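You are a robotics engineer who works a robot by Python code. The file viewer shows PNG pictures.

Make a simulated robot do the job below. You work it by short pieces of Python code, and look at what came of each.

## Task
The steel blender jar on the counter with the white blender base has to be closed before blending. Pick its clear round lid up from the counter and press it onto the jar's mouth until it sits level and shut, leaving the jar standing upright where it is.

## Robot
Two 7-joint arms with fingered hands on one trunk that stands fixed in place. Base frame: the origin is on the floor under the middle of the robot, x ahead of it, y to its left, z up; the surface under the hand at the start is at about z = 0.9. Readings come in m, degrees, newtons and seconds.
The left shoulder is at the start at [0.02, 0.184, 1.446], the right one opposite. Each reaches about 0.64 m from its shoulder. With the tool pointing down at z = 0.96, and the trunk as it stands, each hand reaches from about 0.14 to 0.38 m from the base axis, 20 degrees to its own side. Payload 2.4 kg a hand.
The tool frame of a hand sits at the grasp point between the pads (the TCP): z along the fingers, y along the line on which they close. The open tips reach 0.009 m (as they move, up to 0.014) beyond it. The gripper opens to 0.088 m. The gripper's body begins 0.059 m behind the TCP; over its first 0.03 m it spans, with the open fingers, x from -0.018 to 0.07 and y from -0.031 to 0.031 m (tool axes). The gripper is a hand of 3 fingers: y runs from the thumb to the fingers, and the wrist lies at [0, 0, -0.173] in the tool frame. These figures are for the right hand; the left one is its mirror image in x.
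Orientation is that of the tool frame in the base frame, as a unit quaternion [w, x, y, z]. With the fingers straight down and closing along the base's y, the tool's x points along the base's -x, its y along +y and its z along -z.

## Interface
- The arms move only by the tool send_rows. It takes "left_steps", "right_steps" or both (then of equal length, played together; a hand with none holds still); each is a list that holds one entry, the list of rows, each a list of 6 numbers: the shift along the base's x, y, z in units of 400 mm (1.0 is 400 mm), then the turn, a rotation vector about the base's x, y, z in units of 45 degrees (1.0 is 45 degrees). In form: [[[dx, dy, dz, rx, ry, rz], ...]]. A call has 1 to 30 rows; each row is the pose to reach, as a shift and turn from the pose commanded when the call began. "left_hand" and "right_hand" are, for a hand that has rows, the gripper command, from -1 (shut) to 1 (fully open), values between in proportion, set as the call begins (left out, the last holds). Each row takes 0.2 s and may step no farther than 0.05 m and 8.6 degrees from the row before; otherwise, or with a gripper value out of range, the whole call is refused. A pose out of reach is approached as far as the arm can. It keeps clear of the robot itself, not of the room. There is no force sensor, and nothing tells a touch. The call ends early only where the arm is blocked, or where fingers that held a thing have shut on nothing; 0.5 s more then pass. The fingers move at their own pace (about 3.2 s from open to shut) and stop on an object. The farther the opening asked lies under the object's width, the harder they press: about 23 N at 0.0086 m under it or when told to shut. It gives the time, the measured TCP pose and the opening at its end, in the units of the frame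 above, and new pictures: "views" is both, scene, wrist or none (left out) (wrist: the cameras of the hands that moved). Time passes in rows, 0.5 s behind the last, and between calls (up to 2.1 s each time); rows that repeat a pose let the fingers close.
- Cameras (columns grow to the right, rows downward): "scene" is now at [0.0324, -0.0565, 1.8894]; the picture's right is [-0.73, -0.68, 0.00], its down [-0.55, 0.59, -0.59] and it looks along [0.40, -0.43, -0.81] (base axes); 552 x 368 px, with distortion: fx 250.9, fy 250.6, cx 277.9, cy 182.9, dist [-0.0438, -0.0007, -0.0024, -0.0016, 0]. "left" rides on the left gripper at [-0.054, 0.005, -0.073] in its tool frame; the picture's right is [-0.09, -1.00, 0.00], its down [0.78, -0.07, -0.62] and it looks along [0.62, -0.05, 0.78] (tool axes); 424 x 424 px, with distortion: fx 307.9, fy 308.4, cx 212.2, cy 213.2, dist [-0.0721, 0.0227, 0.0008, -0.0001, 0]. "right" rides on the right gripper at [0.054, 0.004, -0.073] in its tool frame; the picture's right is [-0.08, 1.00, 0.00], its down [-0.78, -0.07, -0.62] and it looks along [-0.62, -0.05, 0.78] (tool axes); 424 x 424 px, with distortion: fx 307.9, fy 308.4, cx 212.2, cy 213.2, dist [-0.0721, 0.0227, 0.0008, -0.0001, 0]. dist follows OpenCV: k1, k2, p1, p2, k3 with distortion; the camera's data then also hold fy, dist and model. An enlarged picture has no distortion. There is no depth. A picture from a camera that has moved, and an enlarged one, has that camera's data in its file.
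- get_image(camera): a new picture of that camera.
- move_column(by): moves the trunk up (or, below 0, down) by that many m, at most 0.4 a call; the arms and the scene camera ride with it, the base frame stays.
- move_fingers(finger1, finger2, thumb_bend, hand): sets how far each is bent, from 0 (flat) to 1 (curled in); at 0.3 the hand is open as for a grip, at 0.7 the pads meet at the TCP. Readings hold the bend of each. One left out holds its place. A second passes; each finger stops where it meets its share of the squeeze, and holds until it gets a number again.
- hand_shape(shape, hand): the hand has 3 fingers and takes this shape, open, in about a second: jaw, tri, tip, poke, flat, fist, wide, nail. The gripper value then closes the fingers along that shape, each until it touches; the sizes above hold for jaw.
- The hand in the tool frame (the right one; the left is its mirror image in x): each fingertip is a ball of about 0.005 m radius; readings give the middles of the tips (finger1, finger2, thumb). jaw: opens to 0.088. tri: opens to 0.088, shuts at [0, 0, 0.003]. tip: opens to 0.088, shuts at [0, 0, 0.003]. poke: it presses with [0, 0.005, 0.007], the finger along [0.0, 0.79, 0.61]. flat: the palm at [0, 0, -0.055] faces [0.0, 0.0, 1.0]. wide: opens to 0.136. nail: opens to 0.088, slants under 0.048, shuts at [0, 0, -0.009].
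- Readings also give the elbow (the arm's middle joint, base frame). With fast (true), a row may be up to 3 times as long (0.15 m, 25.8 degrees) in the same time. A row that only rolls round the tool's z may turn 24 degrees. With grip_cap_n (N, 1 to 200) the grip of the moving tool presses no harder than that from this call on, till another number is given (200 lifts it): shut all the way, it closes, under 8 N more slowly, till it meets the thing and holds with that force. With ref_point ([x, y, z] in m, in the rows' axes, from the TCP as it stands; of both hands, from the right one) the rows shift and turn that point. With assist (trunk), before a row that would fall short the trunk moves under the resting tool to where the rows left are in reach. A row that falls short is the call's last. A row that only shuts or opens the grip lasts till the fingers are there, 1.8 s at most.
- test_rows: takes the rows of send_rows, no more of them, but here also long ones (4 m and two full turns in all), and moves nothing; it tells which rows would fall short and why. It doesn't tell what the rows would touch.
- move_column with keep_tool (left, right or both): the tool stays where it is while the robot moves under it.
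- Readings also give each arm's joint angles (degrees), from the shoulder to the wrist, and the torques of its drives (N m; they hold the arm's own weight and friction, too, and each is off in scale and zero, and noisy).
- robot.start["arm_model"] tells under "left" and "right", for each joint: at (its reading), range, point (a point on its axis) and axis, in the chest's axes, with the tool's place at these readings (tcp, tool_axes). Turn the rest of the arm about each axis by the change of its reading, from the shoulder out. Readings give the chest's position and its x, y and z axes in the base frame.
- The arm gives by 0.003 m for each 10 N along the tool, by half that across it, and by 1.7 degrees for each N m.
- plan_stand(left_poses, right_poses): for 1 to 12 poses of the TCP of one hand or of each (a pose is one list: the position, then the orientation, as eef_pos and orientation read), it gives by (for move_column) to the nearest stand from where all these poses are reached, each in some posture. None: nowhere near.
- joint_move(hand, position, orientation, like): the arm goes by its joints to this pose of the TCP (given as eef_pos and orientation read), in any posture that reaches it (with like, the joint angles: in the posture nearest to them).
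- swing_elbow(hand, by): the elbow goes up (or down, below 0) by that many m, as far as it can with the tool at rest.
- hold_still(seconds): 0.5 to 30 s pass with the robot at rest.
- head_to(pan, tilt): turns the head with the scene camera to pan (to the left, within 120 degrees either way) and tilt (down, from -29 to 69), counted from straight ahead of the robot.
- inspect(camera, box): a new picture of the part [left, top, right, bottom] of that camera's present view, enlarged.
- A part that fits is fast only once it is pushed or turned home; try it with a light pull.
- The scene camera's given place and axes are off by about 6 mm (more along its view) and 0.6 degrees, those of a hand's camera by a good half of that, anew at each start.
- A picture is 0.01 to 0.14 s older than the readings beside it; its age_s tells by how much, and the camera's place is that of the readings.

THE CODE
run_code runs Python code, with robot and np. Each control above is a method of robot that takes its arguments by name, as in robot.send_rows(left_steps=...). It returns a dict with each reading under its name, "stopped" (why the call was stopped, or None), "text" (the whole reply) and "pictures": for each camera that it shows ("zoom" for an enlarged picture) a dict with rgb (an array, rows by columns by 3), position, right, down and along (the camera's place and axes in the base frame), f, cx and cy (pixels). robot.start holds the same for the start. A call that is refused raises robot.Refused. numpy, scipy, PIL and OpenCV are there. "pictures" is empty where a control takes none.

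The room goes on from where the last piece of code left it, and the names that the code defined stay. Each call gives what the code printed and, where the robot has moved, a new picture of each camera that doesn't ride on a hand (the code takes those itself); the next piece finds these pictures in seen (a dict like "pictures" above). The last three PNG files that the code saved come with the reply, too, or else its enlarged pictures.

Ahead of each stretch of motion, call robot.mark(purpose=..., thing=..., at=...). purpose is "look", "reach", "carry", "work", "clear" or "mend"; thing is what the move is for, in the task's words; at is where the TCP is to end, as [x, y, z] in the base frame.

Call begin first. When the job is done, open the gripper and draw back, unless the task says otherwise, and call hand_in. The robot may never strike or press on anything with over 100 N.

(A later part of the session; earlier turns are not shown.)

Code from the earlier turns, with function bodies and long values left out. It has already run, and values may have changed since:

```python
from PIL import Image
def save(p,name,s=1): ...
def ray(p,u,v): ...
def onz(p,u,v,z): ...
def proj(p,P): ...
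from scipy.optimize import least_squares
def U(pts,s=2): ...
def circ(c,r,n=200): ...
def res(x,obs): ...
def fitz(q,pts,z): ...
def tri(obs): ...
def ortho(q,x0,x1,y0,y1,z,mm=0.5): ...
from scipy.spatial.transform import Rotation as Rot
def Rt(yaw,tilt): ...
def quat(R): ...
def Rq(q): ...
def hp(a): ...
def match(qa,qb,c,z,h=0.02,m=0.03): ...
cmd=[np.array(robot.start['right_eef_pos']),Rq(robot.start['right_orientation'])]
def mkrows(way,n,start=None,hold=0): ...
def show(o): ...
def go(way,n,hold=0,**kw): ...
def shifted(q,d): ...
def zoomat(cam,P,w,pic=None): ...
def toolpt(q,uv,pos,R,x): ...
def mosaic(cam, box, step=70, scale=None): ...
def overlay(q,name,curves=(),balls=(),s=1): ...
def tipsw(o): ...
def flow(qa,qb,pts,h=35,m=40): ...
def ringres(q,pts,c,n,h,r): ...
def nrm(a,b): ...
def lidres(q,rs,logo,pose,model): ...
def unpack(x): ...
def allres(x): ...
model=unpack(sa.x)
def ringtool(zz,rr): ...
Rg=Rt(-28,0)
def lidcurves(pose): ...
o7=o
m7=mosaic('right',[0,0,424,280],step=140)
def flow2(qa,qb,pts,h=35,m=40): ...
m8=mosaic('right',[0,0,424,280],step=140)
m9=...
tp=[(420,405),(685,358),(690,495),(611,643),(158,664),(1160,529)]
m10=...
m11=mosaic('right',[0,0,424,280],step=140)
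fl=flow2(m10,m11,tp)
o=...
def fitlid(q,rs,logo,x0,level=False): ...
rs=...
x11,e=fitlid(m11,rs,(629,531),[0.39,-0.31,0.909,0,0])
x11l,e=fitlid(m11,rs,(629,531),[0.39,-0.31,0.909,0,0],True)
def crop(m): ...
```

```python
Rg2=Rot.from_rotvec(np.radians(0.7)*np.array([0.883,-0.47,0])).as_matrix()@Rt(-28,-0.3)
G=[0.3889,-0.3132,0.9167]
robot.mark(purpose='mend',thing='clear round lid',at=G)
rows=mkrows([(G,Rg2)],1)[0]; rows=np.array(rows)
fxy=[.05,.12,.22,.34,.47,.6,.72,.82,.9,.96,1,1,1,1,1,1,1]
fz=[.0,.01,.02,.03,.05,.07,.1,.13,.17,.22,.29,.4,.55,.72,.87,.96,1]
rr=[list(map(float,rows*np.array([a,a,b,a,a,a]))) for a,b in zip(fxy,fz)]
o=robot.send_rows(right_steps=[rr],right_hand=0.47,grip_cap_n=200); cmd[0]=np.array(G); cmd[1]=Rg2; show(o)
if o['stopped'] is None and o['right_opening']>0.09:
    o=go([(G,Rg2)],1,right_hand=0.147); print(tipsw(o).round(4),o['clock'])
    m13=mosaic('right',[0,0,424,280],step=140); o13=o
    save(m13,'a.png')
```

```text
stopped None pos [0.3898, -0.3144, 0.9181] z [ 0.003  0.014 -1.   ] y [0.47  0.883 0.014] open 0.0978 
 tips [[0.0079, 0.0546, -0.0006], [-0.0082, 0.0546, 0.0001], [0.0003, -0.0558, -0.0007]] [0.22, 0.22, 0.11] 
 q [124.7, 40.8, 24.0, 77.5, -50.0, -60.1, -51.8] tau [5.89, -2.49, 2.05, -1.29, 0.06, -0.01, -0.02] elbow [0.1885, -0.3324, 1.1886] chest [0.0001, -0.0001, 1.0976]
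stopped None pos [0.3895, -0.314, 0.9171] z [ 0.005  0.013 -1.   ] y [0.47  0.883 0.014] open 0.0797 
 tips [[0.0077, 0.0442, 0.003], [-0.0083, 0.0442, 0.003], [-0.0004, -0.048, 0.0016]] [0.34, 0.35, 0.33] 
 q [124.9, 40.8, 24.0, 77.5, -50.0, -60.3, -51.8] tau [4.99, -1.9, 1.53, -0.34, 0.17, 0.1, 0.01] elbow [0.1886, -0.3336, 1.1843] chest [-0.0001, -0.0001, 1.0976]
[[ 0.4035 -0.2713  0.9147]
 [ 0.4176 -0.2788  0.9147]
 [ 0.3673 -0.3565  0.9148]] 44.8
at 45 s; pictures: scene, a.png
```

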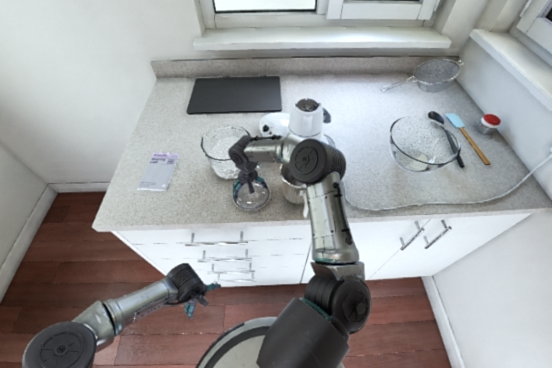

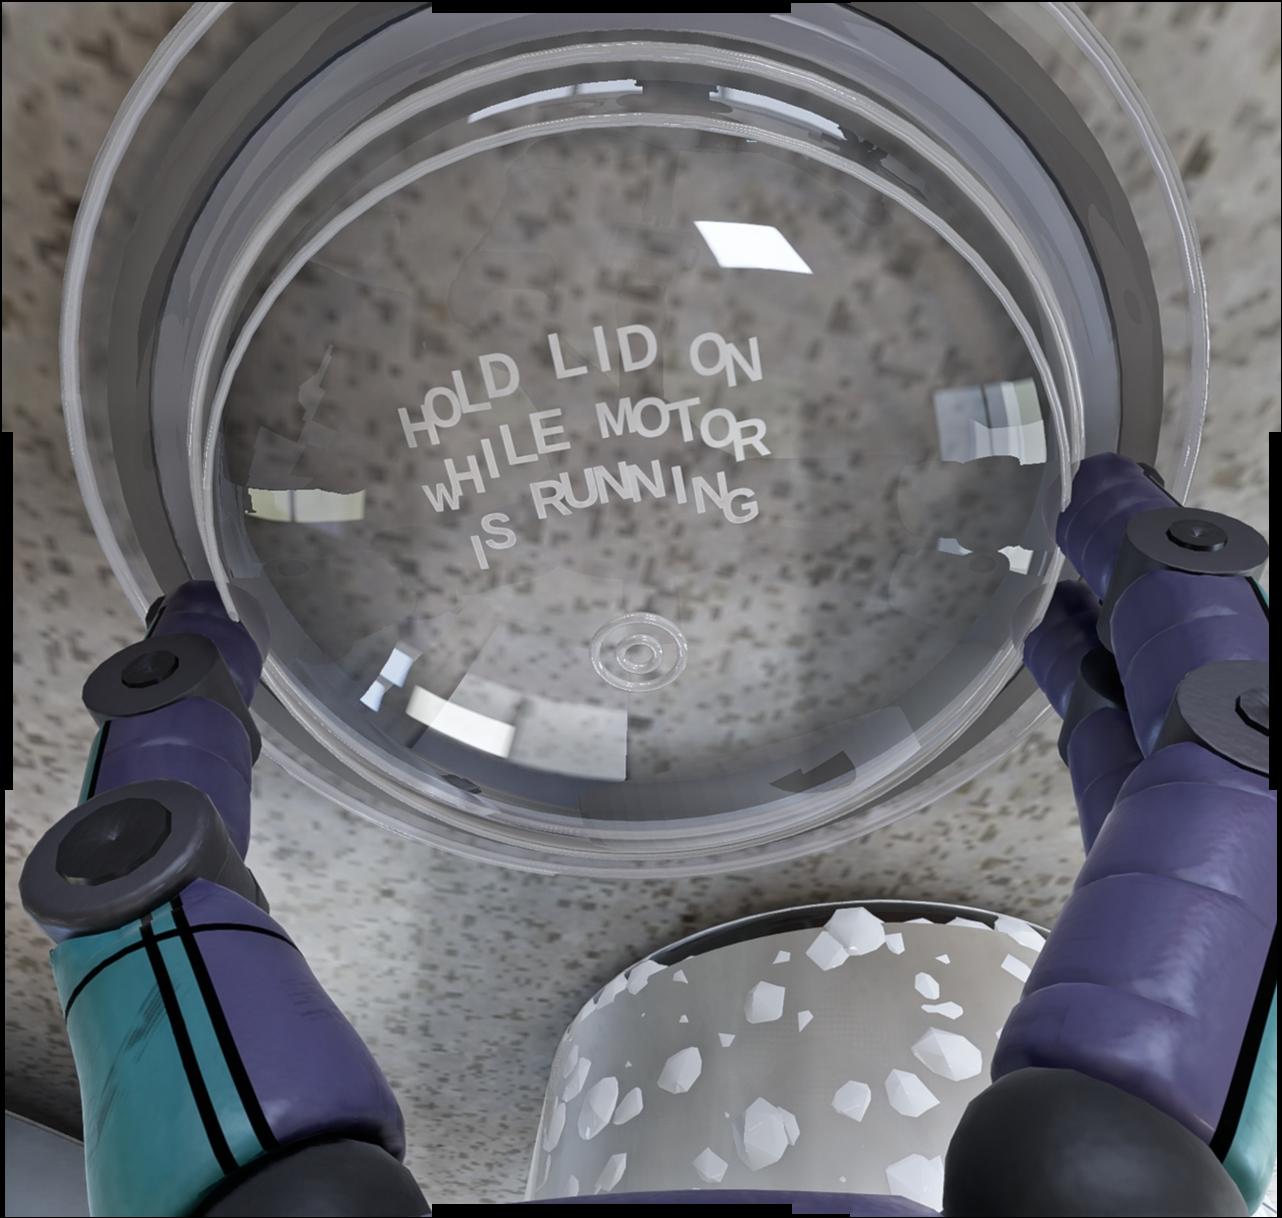

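```python
tp=[(445,402),(728,358),(730,500),(638,652),(150,667),(1197,534)]
robot.mark(purpose='mend',thing='clear round lid',at=[0.3889,-0.3132,0.925])
o=go([([0.3889,-0.3132,0.925],Rg2)],8); print(tipsw(o).round(4),o['clock'])
m14=mosaic('right',[0,0,424,280],step=140); o14=o; print(flow2(m13,m14,tp,h=30)); save(m14,'a.png')
```

```text
stopped None pos [0.3892, -0.314, 0.9251] z [ 0.004  0.016 -1.   ] y [0.471 0.882 0.016] open 0.0785 
 tips [[0.0071, 0.0436, 0.0043], [-0.008, 0.0423, 0.0039], [-0.0004, -0.0441, 0.0024]] [0.36, 0.36, 0.33] 
 q [126.0, 40.8, 23.9, 77.5, -49.7, -61.4, -52.0] tau [6.1, -2.31, 1.85, -0.99, 0.04, 0.02, 0.04] elbow [0.1852, -0.3324, 1.1891] chest [0.0001, -0.0002, 1.0976]
[[ 0.4035 -0.2721  0.9215]
 [ 0.4162 -0.2804  0.9218]
 [ 0.3688 -0.353   0.922 ]] 46.6
[(31.6, -35.8, 0.88), (12.5, -28.2, 0.83), (10.4, -36.2, 0.84), (14.0, -40.0, 0.34), (33.2, -9.9, 0.72), (-20.2, -2.0, 0.8)]
at 47 s; pictures: scene, a.png
```

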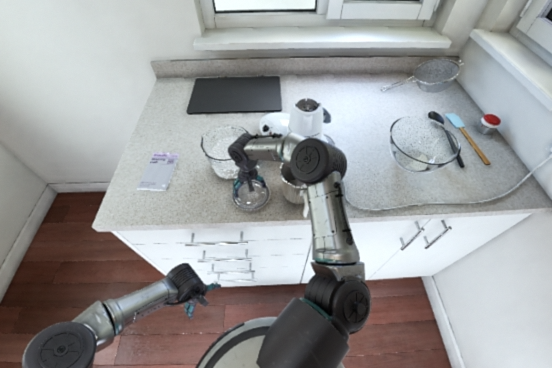

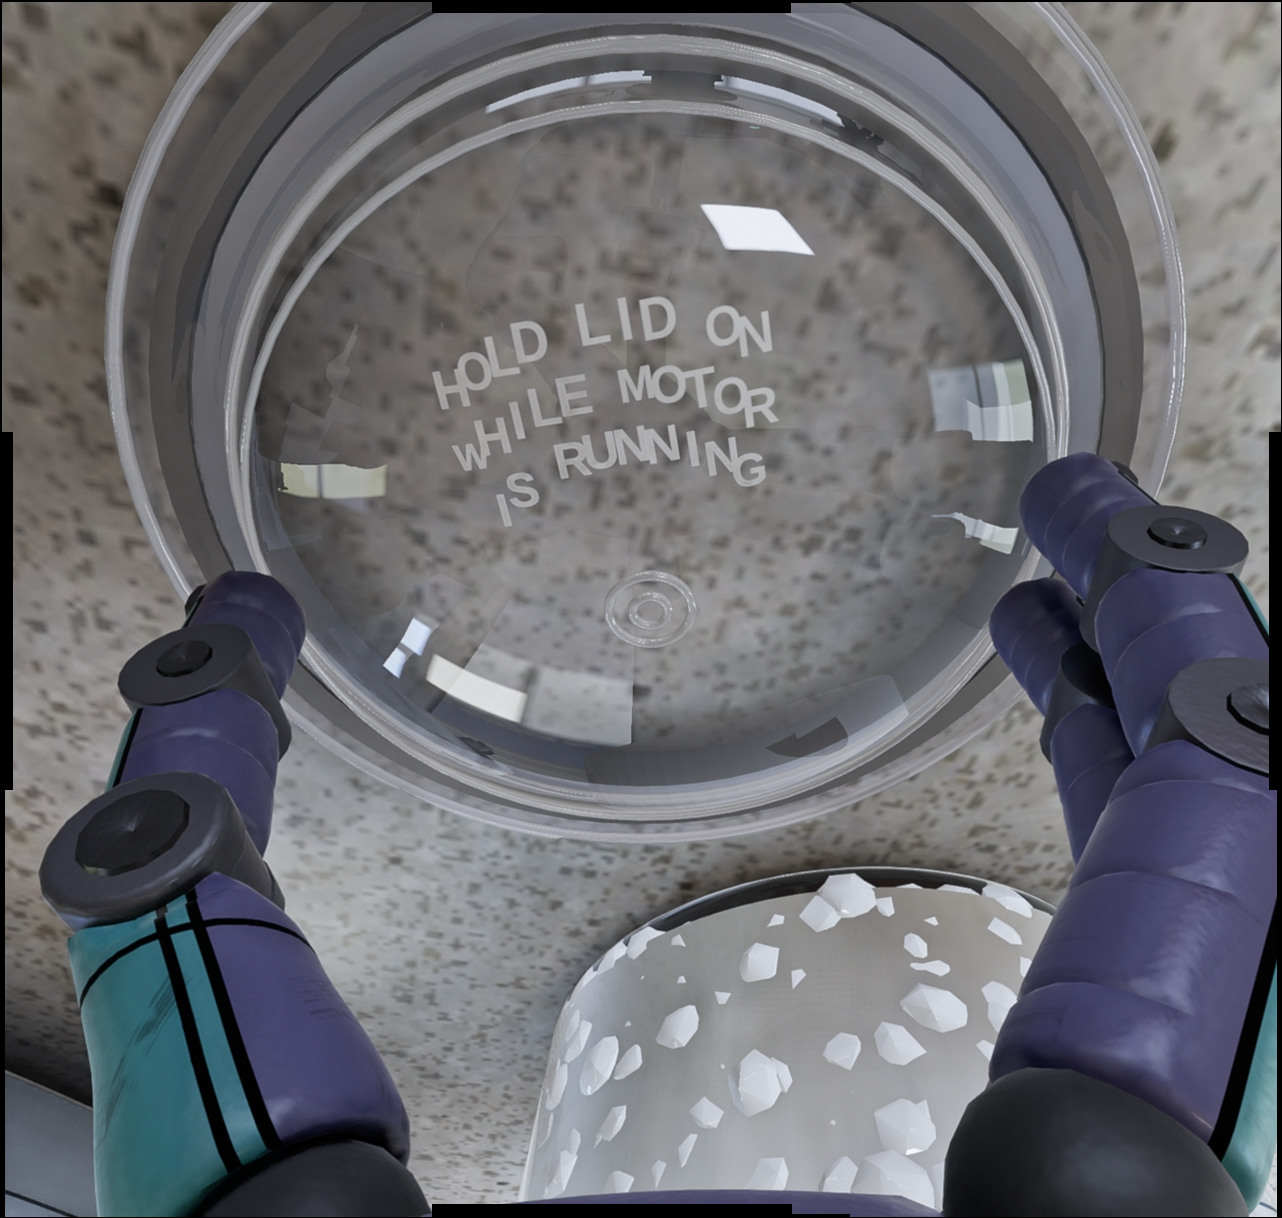

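```python
rs={'flangetop':[(113,350),(135,200),(190,85),(255,8),(1050,8),(1125,115),(1170,240),(1179,350),(1160,475),(130,470),(180,585),(640,836),(400,782),(880,782)],
'g1':[(193,390),(230,215),(330,75),(420,15),(870,12),(985,100),(1070,230),(1102,390),(205,490),(230,565)],
'd1':[(232,430),(270,260),(370,130),(500,62),(650,43),(800,70),(930,150),(1025,280),(1060,430)],
'd2':[(247,470),(285,315),(380,190),(510,124),(650,106),(790,132),(910,205),(1005,320),(1043,450)]}
x14,e=fitlid(m14,rs,(650,609),[0.39,-0.31,0.909,0,0]); print(x14.round(4),e)
x14l,e=fitlid(m14,rs,(650,609),[0.39,-0.31,0.909,0,0],True); print(x14l.round(4),e)
rs={'flangetop':[(68,350),(90,200),(145,85),(210,10),(1065,8),(1145,115),(1190,240),(1201,350),(1185,490),(85,475),(135,595),(640,870),(400,820),(880,822)],
'g1':[(153,400),(190,225),(290,80),(390,12),(880,10),(1005,105),(1090,240),(1121,400),(165,510),(185,575)],
'd1':[(195,450),(235,275),(340,140),(480,68),(640,50),(800,78),(935,160),(1035,290),(1078,440)],
'd2':[(208,490),(248,330),(350,205),(490,137),(640,119),(790,145),(920,222),(1020,340),(1063,490)]}
x13,e=fitlid(m13,rs,(638.5,652),[0.39,-0.31,0.909,0,0],True); print(x13.round(4),e)
print('rho',np.linalg.norm((tipsw(o13)-x13)[:,:2],axis=1), Rq(o13['right_orientation']).T@(x13-o13['right_eef_pos']))
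for nm,m,oo,pts in (('m13',m13,o13,((105,845),(150,667))),('m14',m14,o14,((132,832),(183,657))),('m7',m7,o7,((123,835),(146,667)))):
    a=[toolpt(m,pt,oo['right_eef_pos'],Rq(oo['right_orientation']),x) for pt,x in zip(pts,(0.0095,0.008))]+[np.array(oo['right_fingertips'][2])]
    print(nm,a,[round(float(np.degrees(np.arctan2(-(b-a_)[1],(b-a_)[2]))),1) for a_,b in zip(a,a[1:])])
```

```text
[ 0.3903 -0.313   0.9073 -0.0026 -0.0045] 0.28570446107246283
[ 0.3903 -0.3129  0.9073] 0.30320886749624754
[ 0.3878 -0.312   0.9066] 0.3591060630480734
rho [0.04362069 0.04460252 0.0489927 ] [0.00239511 0.00079159 0.01051617]
m13 [array([ 0.0095, -0.0343, -0.035 ]), array([ 0.008 , -0.0414, -0.0138]), array([-0.0004, -0.048 ,  0.0016])] [18.5, 23.2]
m14 [array([ 0.0095, -0.0312, -0.0359]), array([ 0.008 , -0.0369, -0.0159]), array([-0.0004, -0.0441,  0.0024])] [15.9, 21.5]
m7 [array([ 0.0095, -0.0347, -0.035 ]), array([ 0.008 , -0.0432, -0.0143]), array([-0.0005, -0.0509,  0.002 ])] [22.3, 25.3]
at 47 s; pictures: none, as the robot has not moved
```

```python
G=[0.3893,-0.3128,0.9165]
robot.mark(purpose='mend',thing='clear round lid',at=G)
rows=np.array(mkrows([(G,Rg2)],1)[0])
rr=[list(map(float,rows*a)) for a in (0.03,0.15,0.4,0.75,1)]
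o=robot.send_rows(right_steps=[rr],right_hand=0.38); cmd[0]=np.array(G); show(o)
o=go([(G,Rg2)],1,right_hand=-1); print(tipsw(o).round(4),o['clock'])
m15=mosaic('right',[0,0,424,280],step=140); o15=o; save(m15,'a.png')
o=robot.hold_still(seconds=2); show(o); print(tipsw(o).round(4),o['clock'])
m16=mosaic('right',[0,0,424,280],step=140); o16=o; save(m16,'b.png')
```

```text
stopped None pos [0.3897, -0.3132, 0.9174] z [ 0.003  0.012 -1.   ] y [0.47  0.883 0.012] open 0.0929 
 tips [[0.0079, 0.0526, 0.0026], [-0.0082, 0.0514, 0.0018], [0.0006, -0.0537, 0.001]] [0.26, 0.27, 0.31] 
 q [124.8, 40.6, 23.8, 77.6, -49.8, -60.0, -51.7] tau [5.36, -2.43, 1.76, -0.98, 0.19, -0.12, -0.02] elbow [0.1919, -0.3338, 1.184] chest [0.0001, -0.0001, 1.0976]
stopped None pos [0.3898, -0.3127, 0.9179] z [ 0.003  0.012 -1.   ] y [0.47  0.883 0.012] open 0.0782 
 tips [[0.0081, 0.0446, 0.0029], [-0.008, 0.0431, 0.0031], [-0.0003, -0.0491, 0.0023]] [0.35, 0.35, 0.33] 
 q [124.9, 40.5, 23.8, 77.6, -49.8, -60.1, -51.8] tau [4.99, -1.22, 1.08, -0.51, 0.05, -0.05, 0.02] elbow [0.1919, -0.3338, 1.184] chest [-0.0001, 0.0, 1.0976]
[[ 0.4036 -0.2695  0.9155]
 [ 0.4171 -0.2784  0.9153]
 [ 0.367  -0.3562  0.915 ]] 50.9
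stopped None pos [0.3898, -0.3128, 0.9179] z [ 0.003  0.012 -1.   ] y [0.47  0.883 0.012] open 0.0779 
 tips [[0.0081, 0.0446, 0.0029], [-0.008, 0.0431, 0.0031], [-0.0003, -0.0491, 0.0023]] [0.35, 0.35, 0.33] 
 q [124.9, 40.5, 23.8, 77.6, -49.8, -60.1, -51.8] tau [4.72, -1.71, 1.13, -0.56, 0.04, -0.04, 0.03] elbow [0.1886, -0.3307, 1.1859] chest [-0.0001, 0.0001, 1.0976]
[[ 0.4036 -0.2696  0.9155]
 [ 0.4171 -0.2785  0.9153]
 [ 0.367  -0.3563  0.915 ]] 52.9
at 53 s; pictures: scene, a.png, b.png
```

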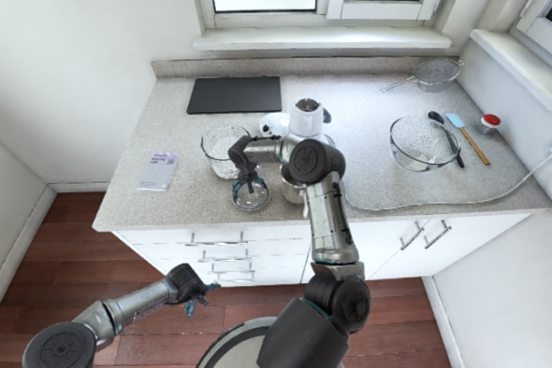

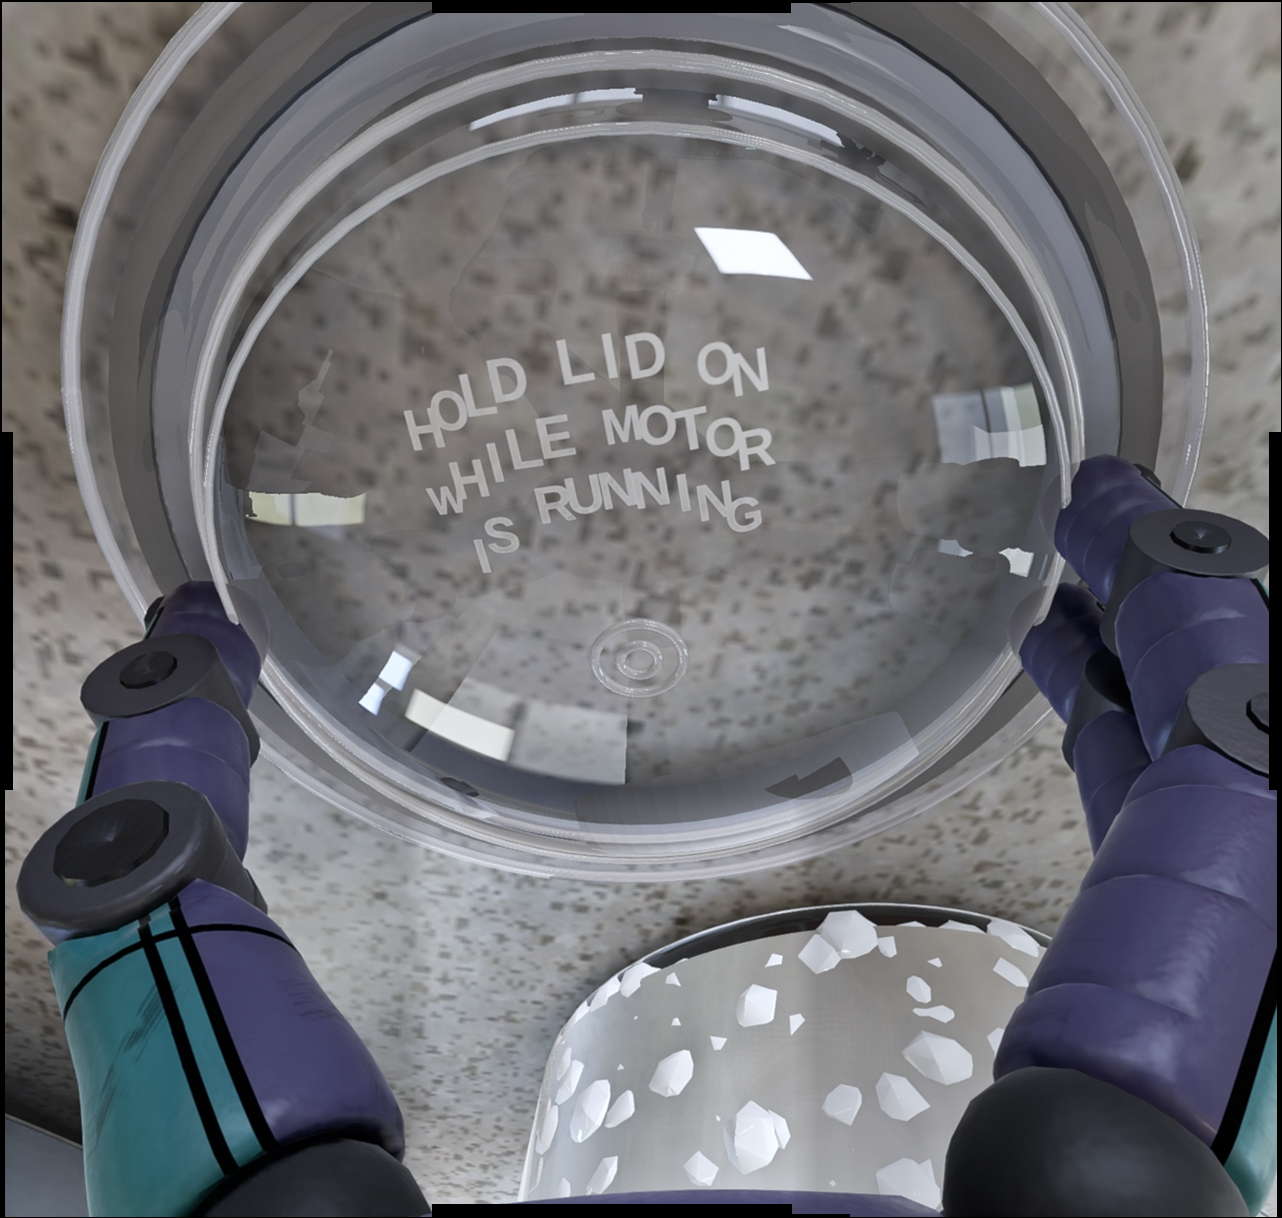

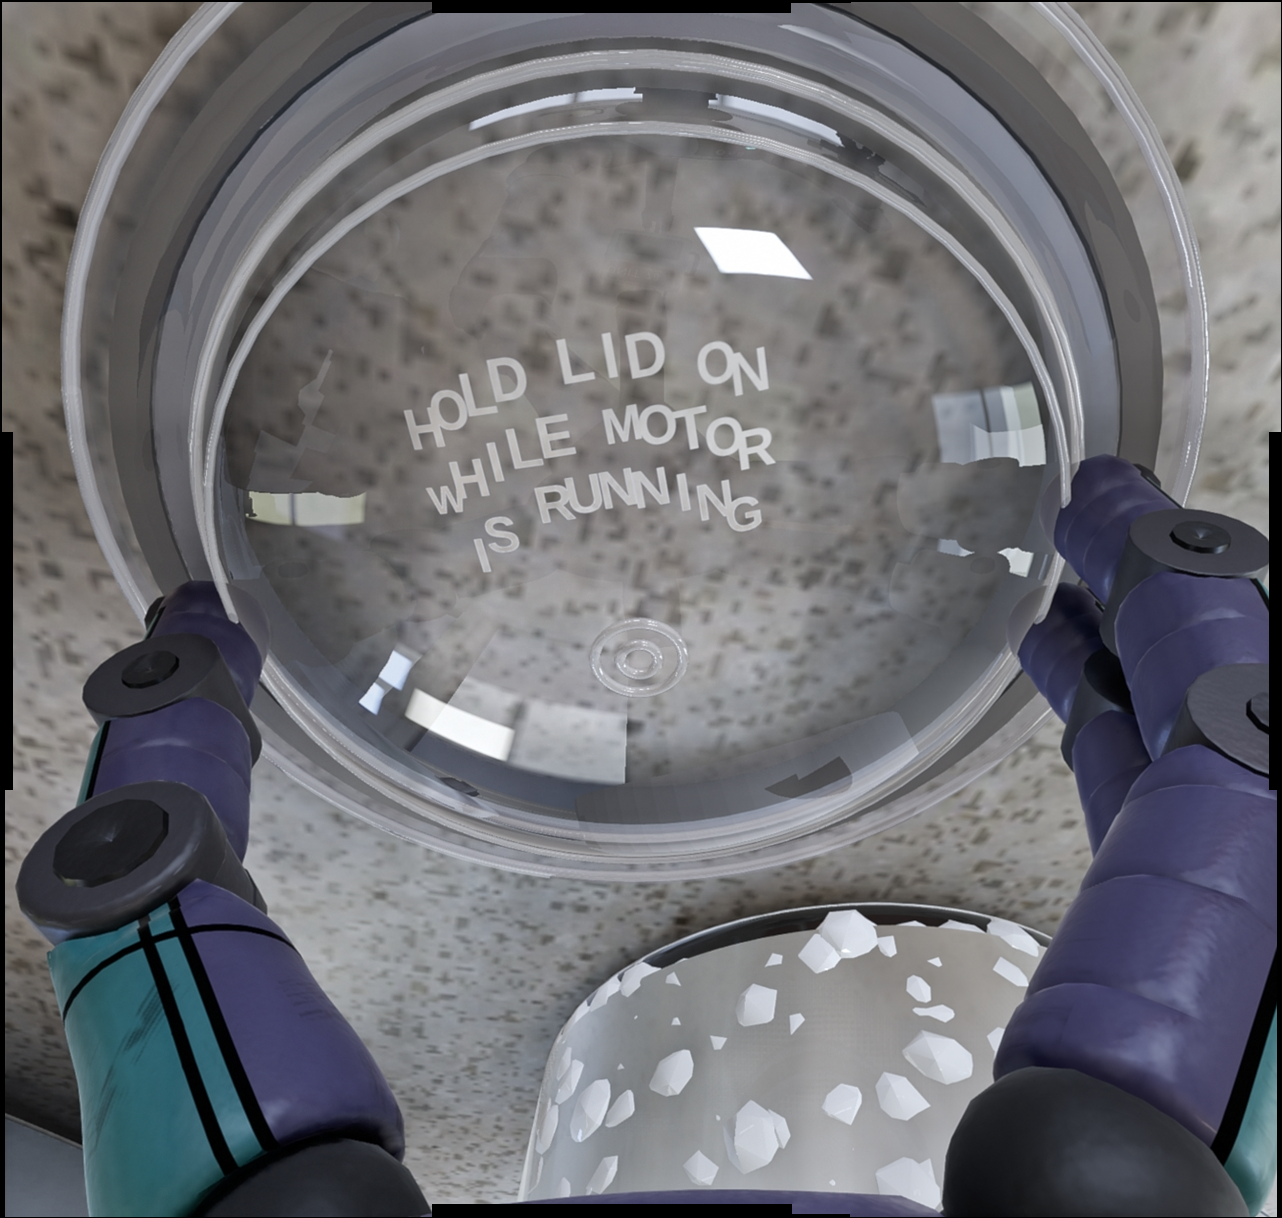

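```python
tp=[(450,405),(733,367),(732,508),(638,657),(150,667),(1200,536)]
robot.mark(purpose='mend',thing='clear round lid',at=[0.3883,-0.3128,0.930])
o=go([([0.3893,-0.3128,0.923],Rg2)],5); print(tipsw(o).round(4),o['clock'])
m17=mosaic('right',[0,0,424,280],step=140); o17=o; fl=flow2(m16,m17,tp,h=30); print(fl); save(m17,'a.png')
if o['stopped'] is None and abs(fl[3][1])<22:
    o=go([([0.3883,-0.3128,0.930],Rg2)],4); print(tipsw(o).round(4),o['clock'])
    m18=mosaic('right',[0,0,424,280],step=140); o18=o; print(flow2(m16,m18,tp,h=30)); save(m18,'b.png')
```

```text
stopped None pos [0.3903, -0.3133, 0.9238] z [ 0.004  0.016 -1.   ] y [0.468 0.884 0.016] open 0.0779 
 tips [[0.0081, 0.0446, 0.0029], [-0.0085, 0.043, 0.0035], [-0.0003, -0.0491, 0.0023]] [0.35, 0.36, 0.33] 
 q [125.6, 40.5, 23.9, 77.3, -49.4, -61.1, -52.0] tau [5.87, -2.61, 2.03, -1.37, 0.04, -0.02, 0.0] elbow [0.1867, -0.3338, 1.1879] chest [0.0002, -0.0001, 1.0976]
[[ 0.404  -0.27    0.9216]
 [ 0.4179 -0.2792  0.9209]
 [ 0.3676 -0.3568  0.9207]] 54.2
[(-0.7, -7.0, 0.97), (-3.9, -5.6, 0.98), (-3.8, -6.5, 0.95), (-3.1, -7.0, 0.86), (3.1, -0.7, 0.65), (-5.2, -0.7, 0.86)]
stopped None pos [0.3879, -0.3126, 0.9295] z [ 0.004  0.016 -1.   ] y [0.468 0.884 0.016] open 0.0779 
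 tips [[0.0081, 0.0446, 0.0029], [-0.0085, 0.043, 0.0035], [-0.0003, -0.0491, 0.0023]] [0.35, 0.36, 0.33] 
 q [127.1, 40.7, 23.5, 78.3, -49.5, -61.7, -51.7] tau [6.6, -2.31, 1.75, -1.02, -0.07, 0.07, 0.05] elbow [0.1878, -0.3317, 1.1926] chest [0.0002, -0.0002, 1.0976]
[[ 0.4016 -0.2693  0.9273]
 [ 0.4155 -0.2785  0.9266]
 [ 0.3652 -0.3561  0.9264]] 55.5
[(-0.7, -7.1, 0.97), (-3.9, -5.7, 0.97), (-3.9, -6.6, 0.94), (-3.1, -7.1, 0.78), (3.4, -0.7, 0.81), (-5.2, -0.9, 0.76)]
at 55 s; pictures: scene, a.png, b.png
```

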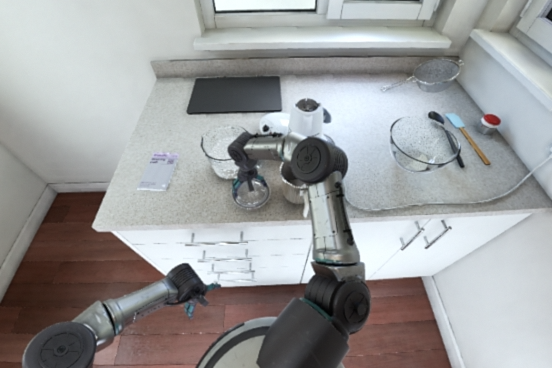

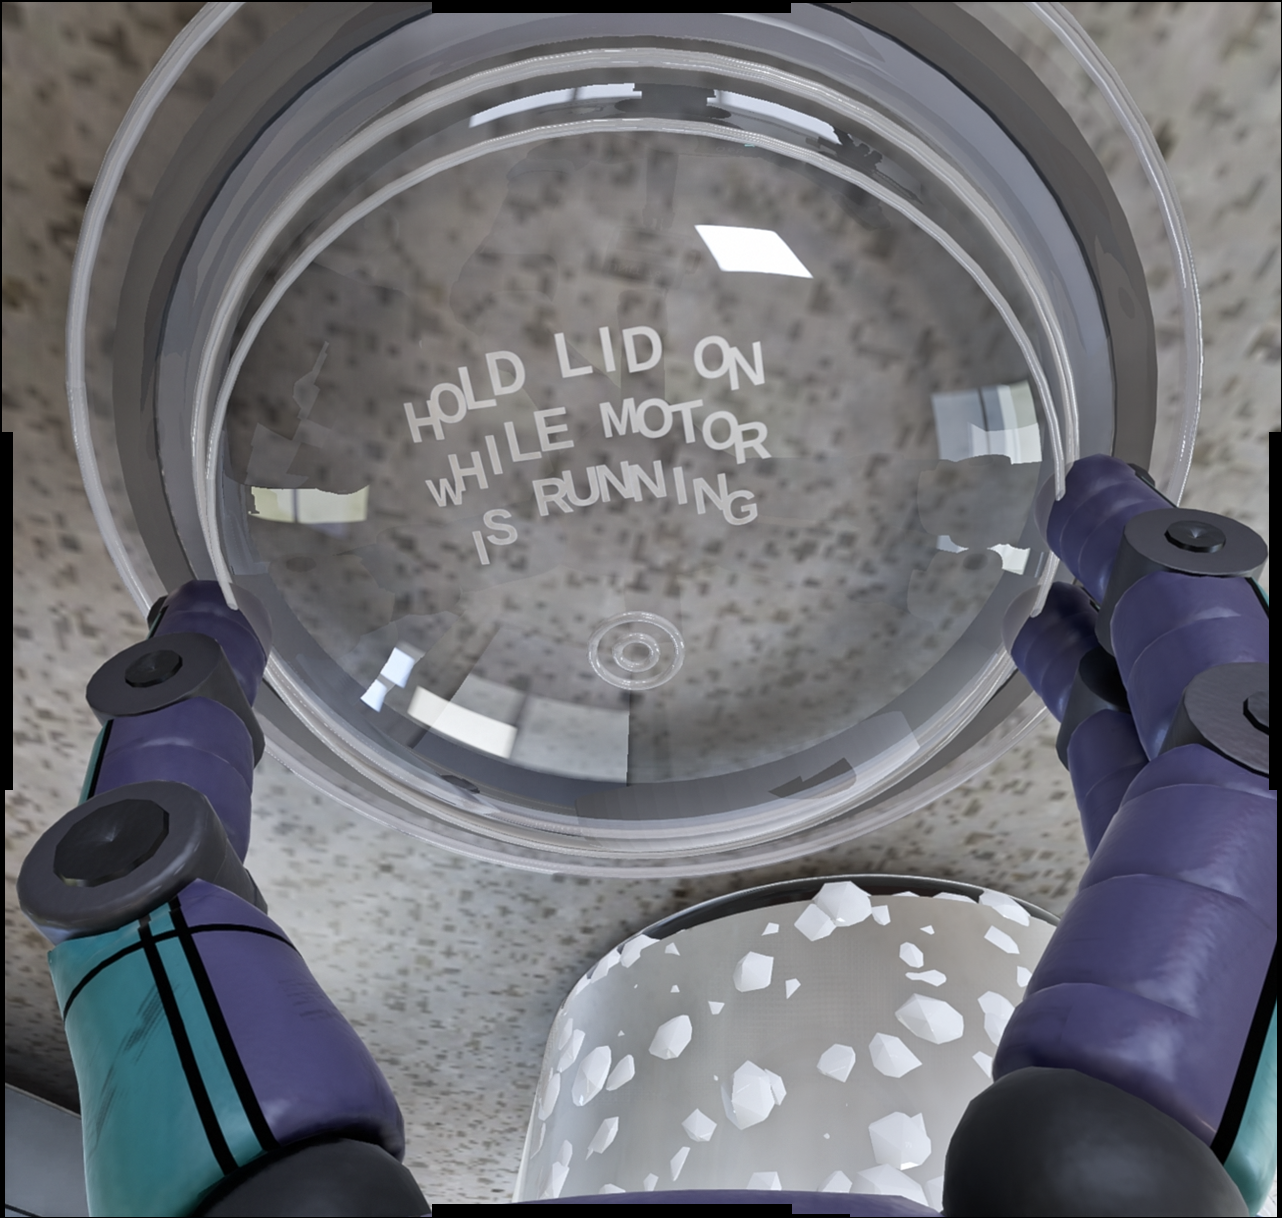

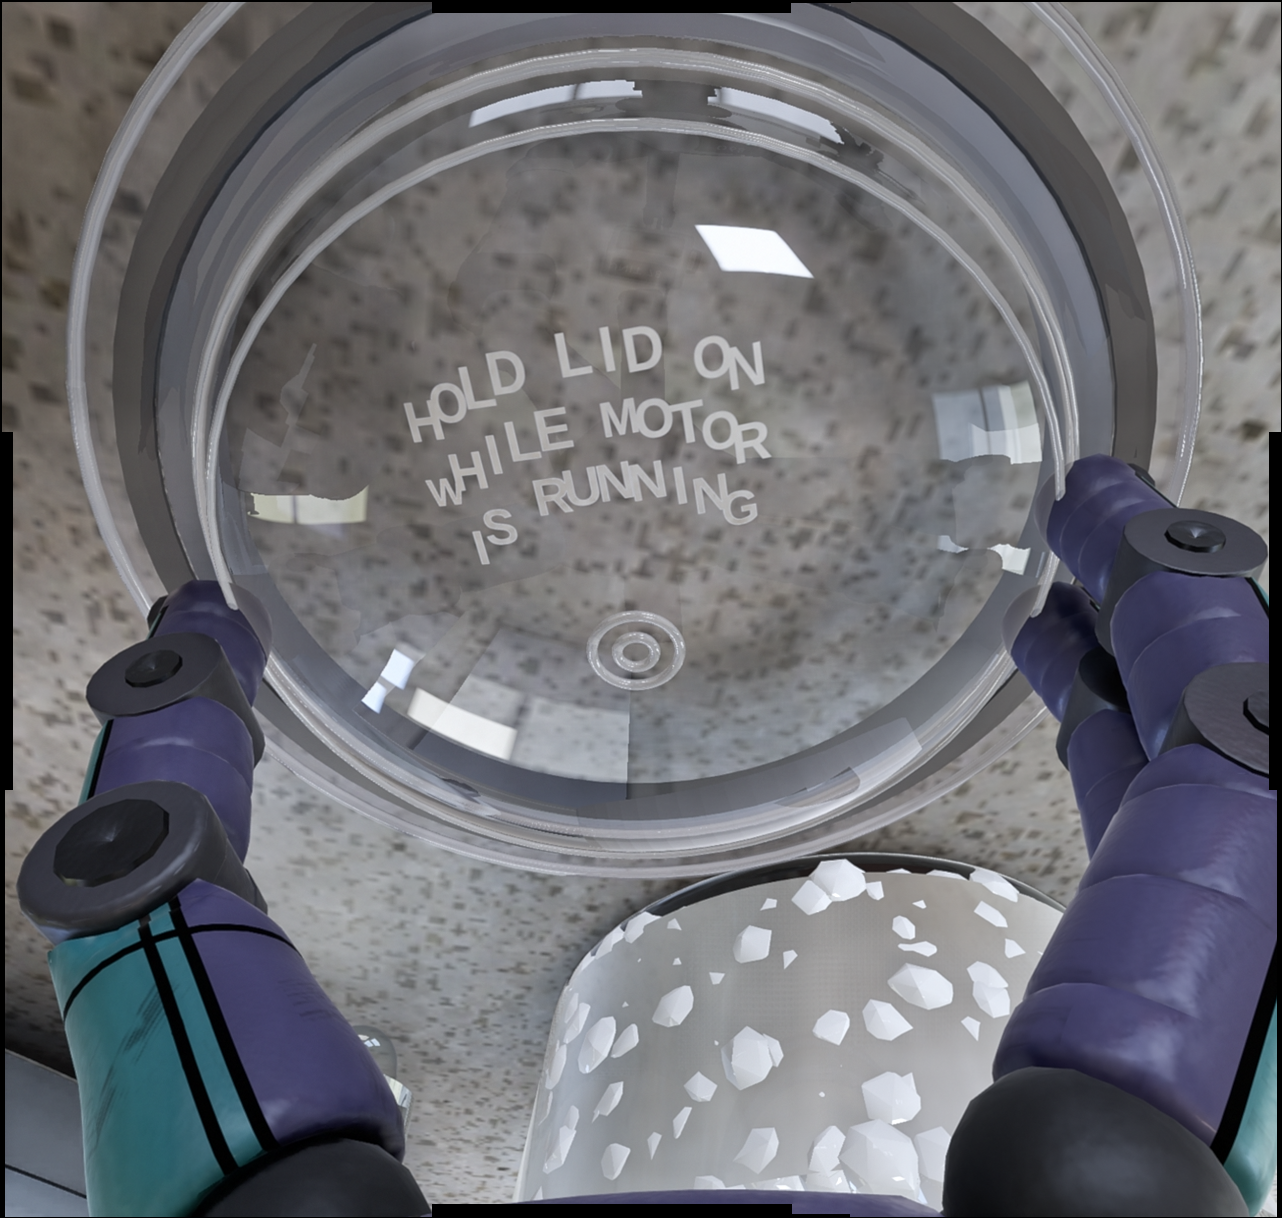

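```python
tp=[(450,398),(729,361),(728,501),(635,650),(153,667),(1195,535)]
robot.mark(purpose='carry',thing='clear round lid',at=[0.372,-0.322,1.05])
o=go([([0.381,-0.313,0.965],Rg2)],9)
m19=mosaic('right',[0,0,424,280],step=140); fl=flow2(m18,m19,tp,h=30); print(fl)
if o['stopped'] is None and max(abs(f[1]) for f in fl[:4])<1.0:
    o=go([([0.372,-0.322,1.05],Rg2)],15)
    m20=mosaic('right',[0,0,424,280],step=140); print(flow2(m18,m20,tp,h=30)); save(m20,'a.png'); o20=o
else: save(m19,'a.png')
```

```text
stopped None pos [0.3806, -0.3128, 0.9656] z [ 0.003  0.012 -1.   ] y [0.47  0.883 0.012] open 0.0779 
 tips [[0.0081, 0.0446, 0.0029], [-0.0085, 0.043, 0.0035], [-0.0003, -0.0491, 0.0023]] [0.35, 0.36, 0.33] 
 q [134.1, 41.3, 22.5, 80.3, -48.8, -66.5, -51.5] tau [5.47, -2.34, 2.12, -1.47, 0.05, -0.06, -0.03] elbow [0.1733, -0.3356, 1.2077] chest [0.0001, -0.0001, 1.0976]
[(-0.0, 0.0, 0.96), (0.1, -0.1, 0.95), (-0.1, -0.0, 0.82), (0.0, 0.0, 0.6), (-0.1, -0.2, 0.63), (0.1, -0.0, 0.91)]
stopped None pos [0.3727, -0.3215, 1.0492] z [ 0.005  0.013 -1.   ] y [0.47  0.883 0.014] open 0.0779 
 tips [[0.0081, 0.0446, 0.0029], [-0.0085, 0.043, 0.0035], [-0.0003, -0.0491, 0.0023]] [0.35, 0.36, 0.33] 
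 q [143.9, 40.7, 24.6, 73.9, -46.2, -82.0, -55.0] tau [5.73, -3.43, 2.02, -1.41, 0.01, -0.05, 0.0] elbow [0.149, -0.3326, 1.2343] chest [0.0001, -0.0001, 1.0975]
[(-0.0, -0.1, 0.82), (0.1, -0.2, 0.66), (-0.2, -0.2, 0.79), (-0.4, 0.0, 0.45), (-0.1, -0.1, 0.69), (0.3, -0.0, 0.9)]
at 61 s; pictures: scene, a.png
```

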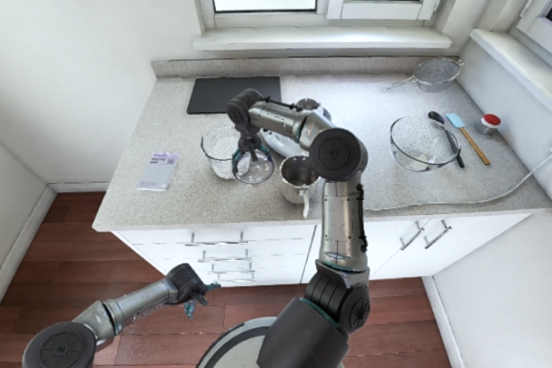

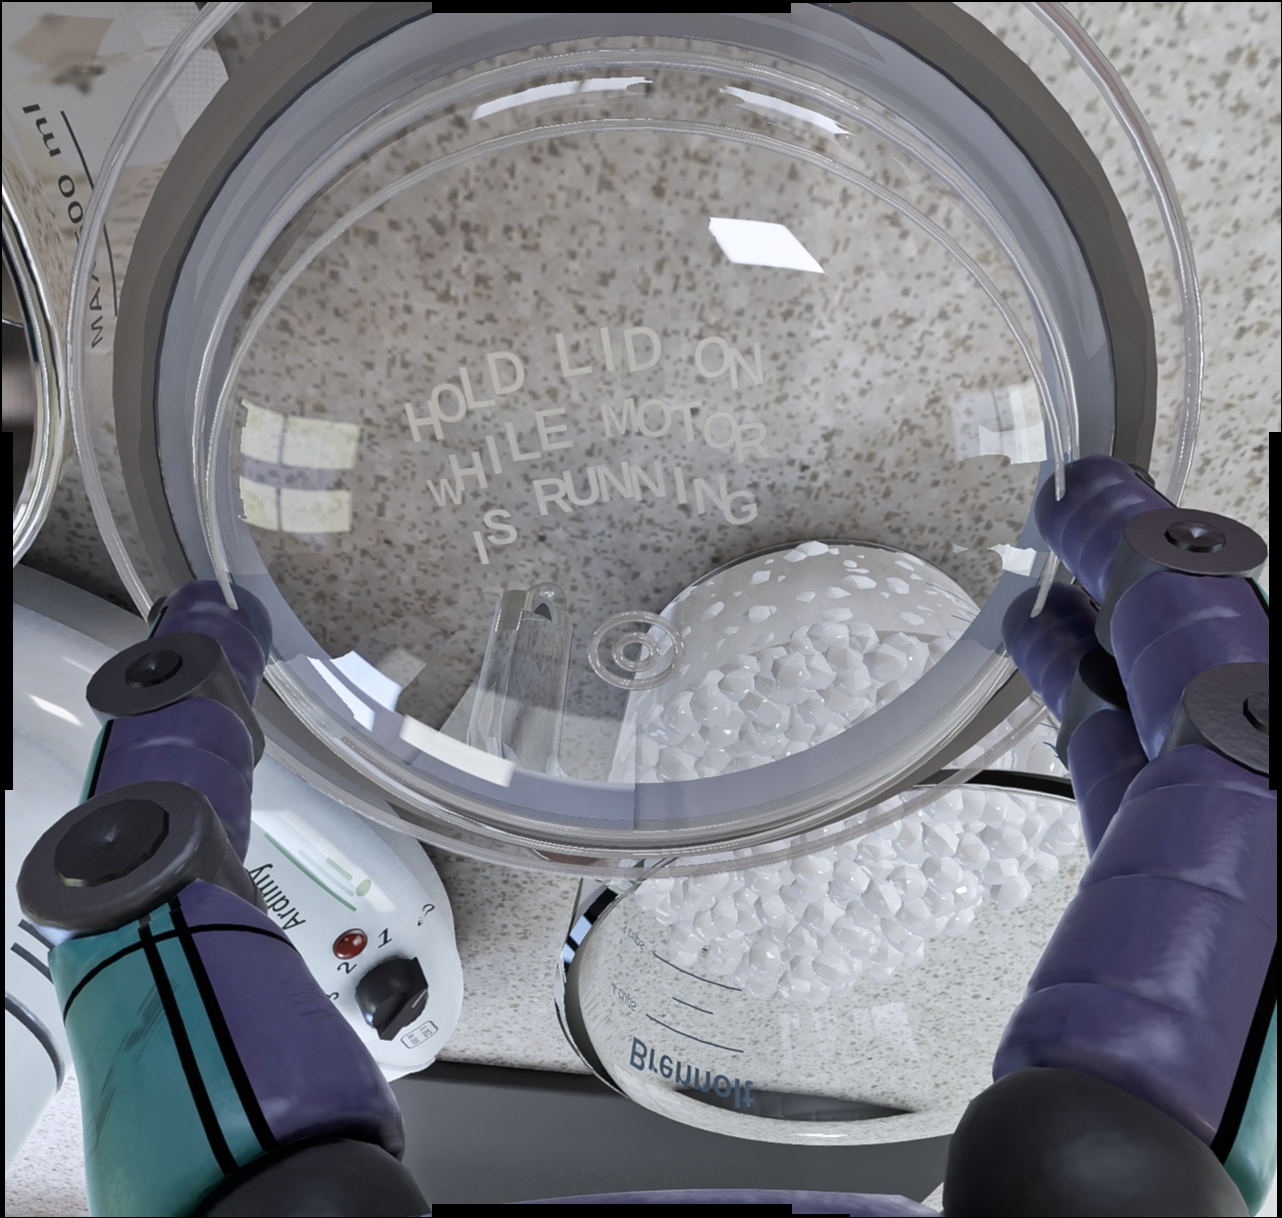

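```python
robot.mark(purpose='carry',thing='clear round lid',at=[0.2812,-0.4075,1.052])
o=go([([0.335,-0.357,1.056],Rg2),([0.2812,-0.4075,1.052],Rg2)],18)
o21=o; m21=mosaic('right',[0,0,424,280],step=140); print(flow2(m18,m21,tp,h=30))
overlay(m21,'a.png',curves=[circ([0.2819,-0.4077,1.0208],0.0569,120)])
zs21=zoomat('scene',[0.278,-0.407,1.03],92); save(zs21,'c.png',2.5)
```

```text
stopped None pos [0.2832, -0.407, 1.0536] z [ 0.005  0.013 -1.   ] y [0.47  0.883 0.014] open 0.0779 
 tips [[0.0081, 0.0446, 0.0029], [-0.0085, 0.043, 0.0035], [-0.0003, -0.0491, 0.0023]] [0.35, 0.36, 0.33] 
 q [169.5, 67.7, 17.8, 87.7, -67.5, -96.6, -57.4] tau [3.55, -5.49, 2.45, -0.4, -0.09, -0.01, 0.04] elbow [0.0639, -0.4072, 1.19] chest [0.0001, -0.0002, 1.0981]
[(-0.1, -0.4, 0.96), (-0.2, -0.4, 0.98), (-0.2, -0.3, 0.95), (-0.4, 0.1, 0.83), (-0.0, -0.0, 0.8), (-0.3, -0.1, 0.88)]
at 65 s; pictures: scene, a.png, c.png
```

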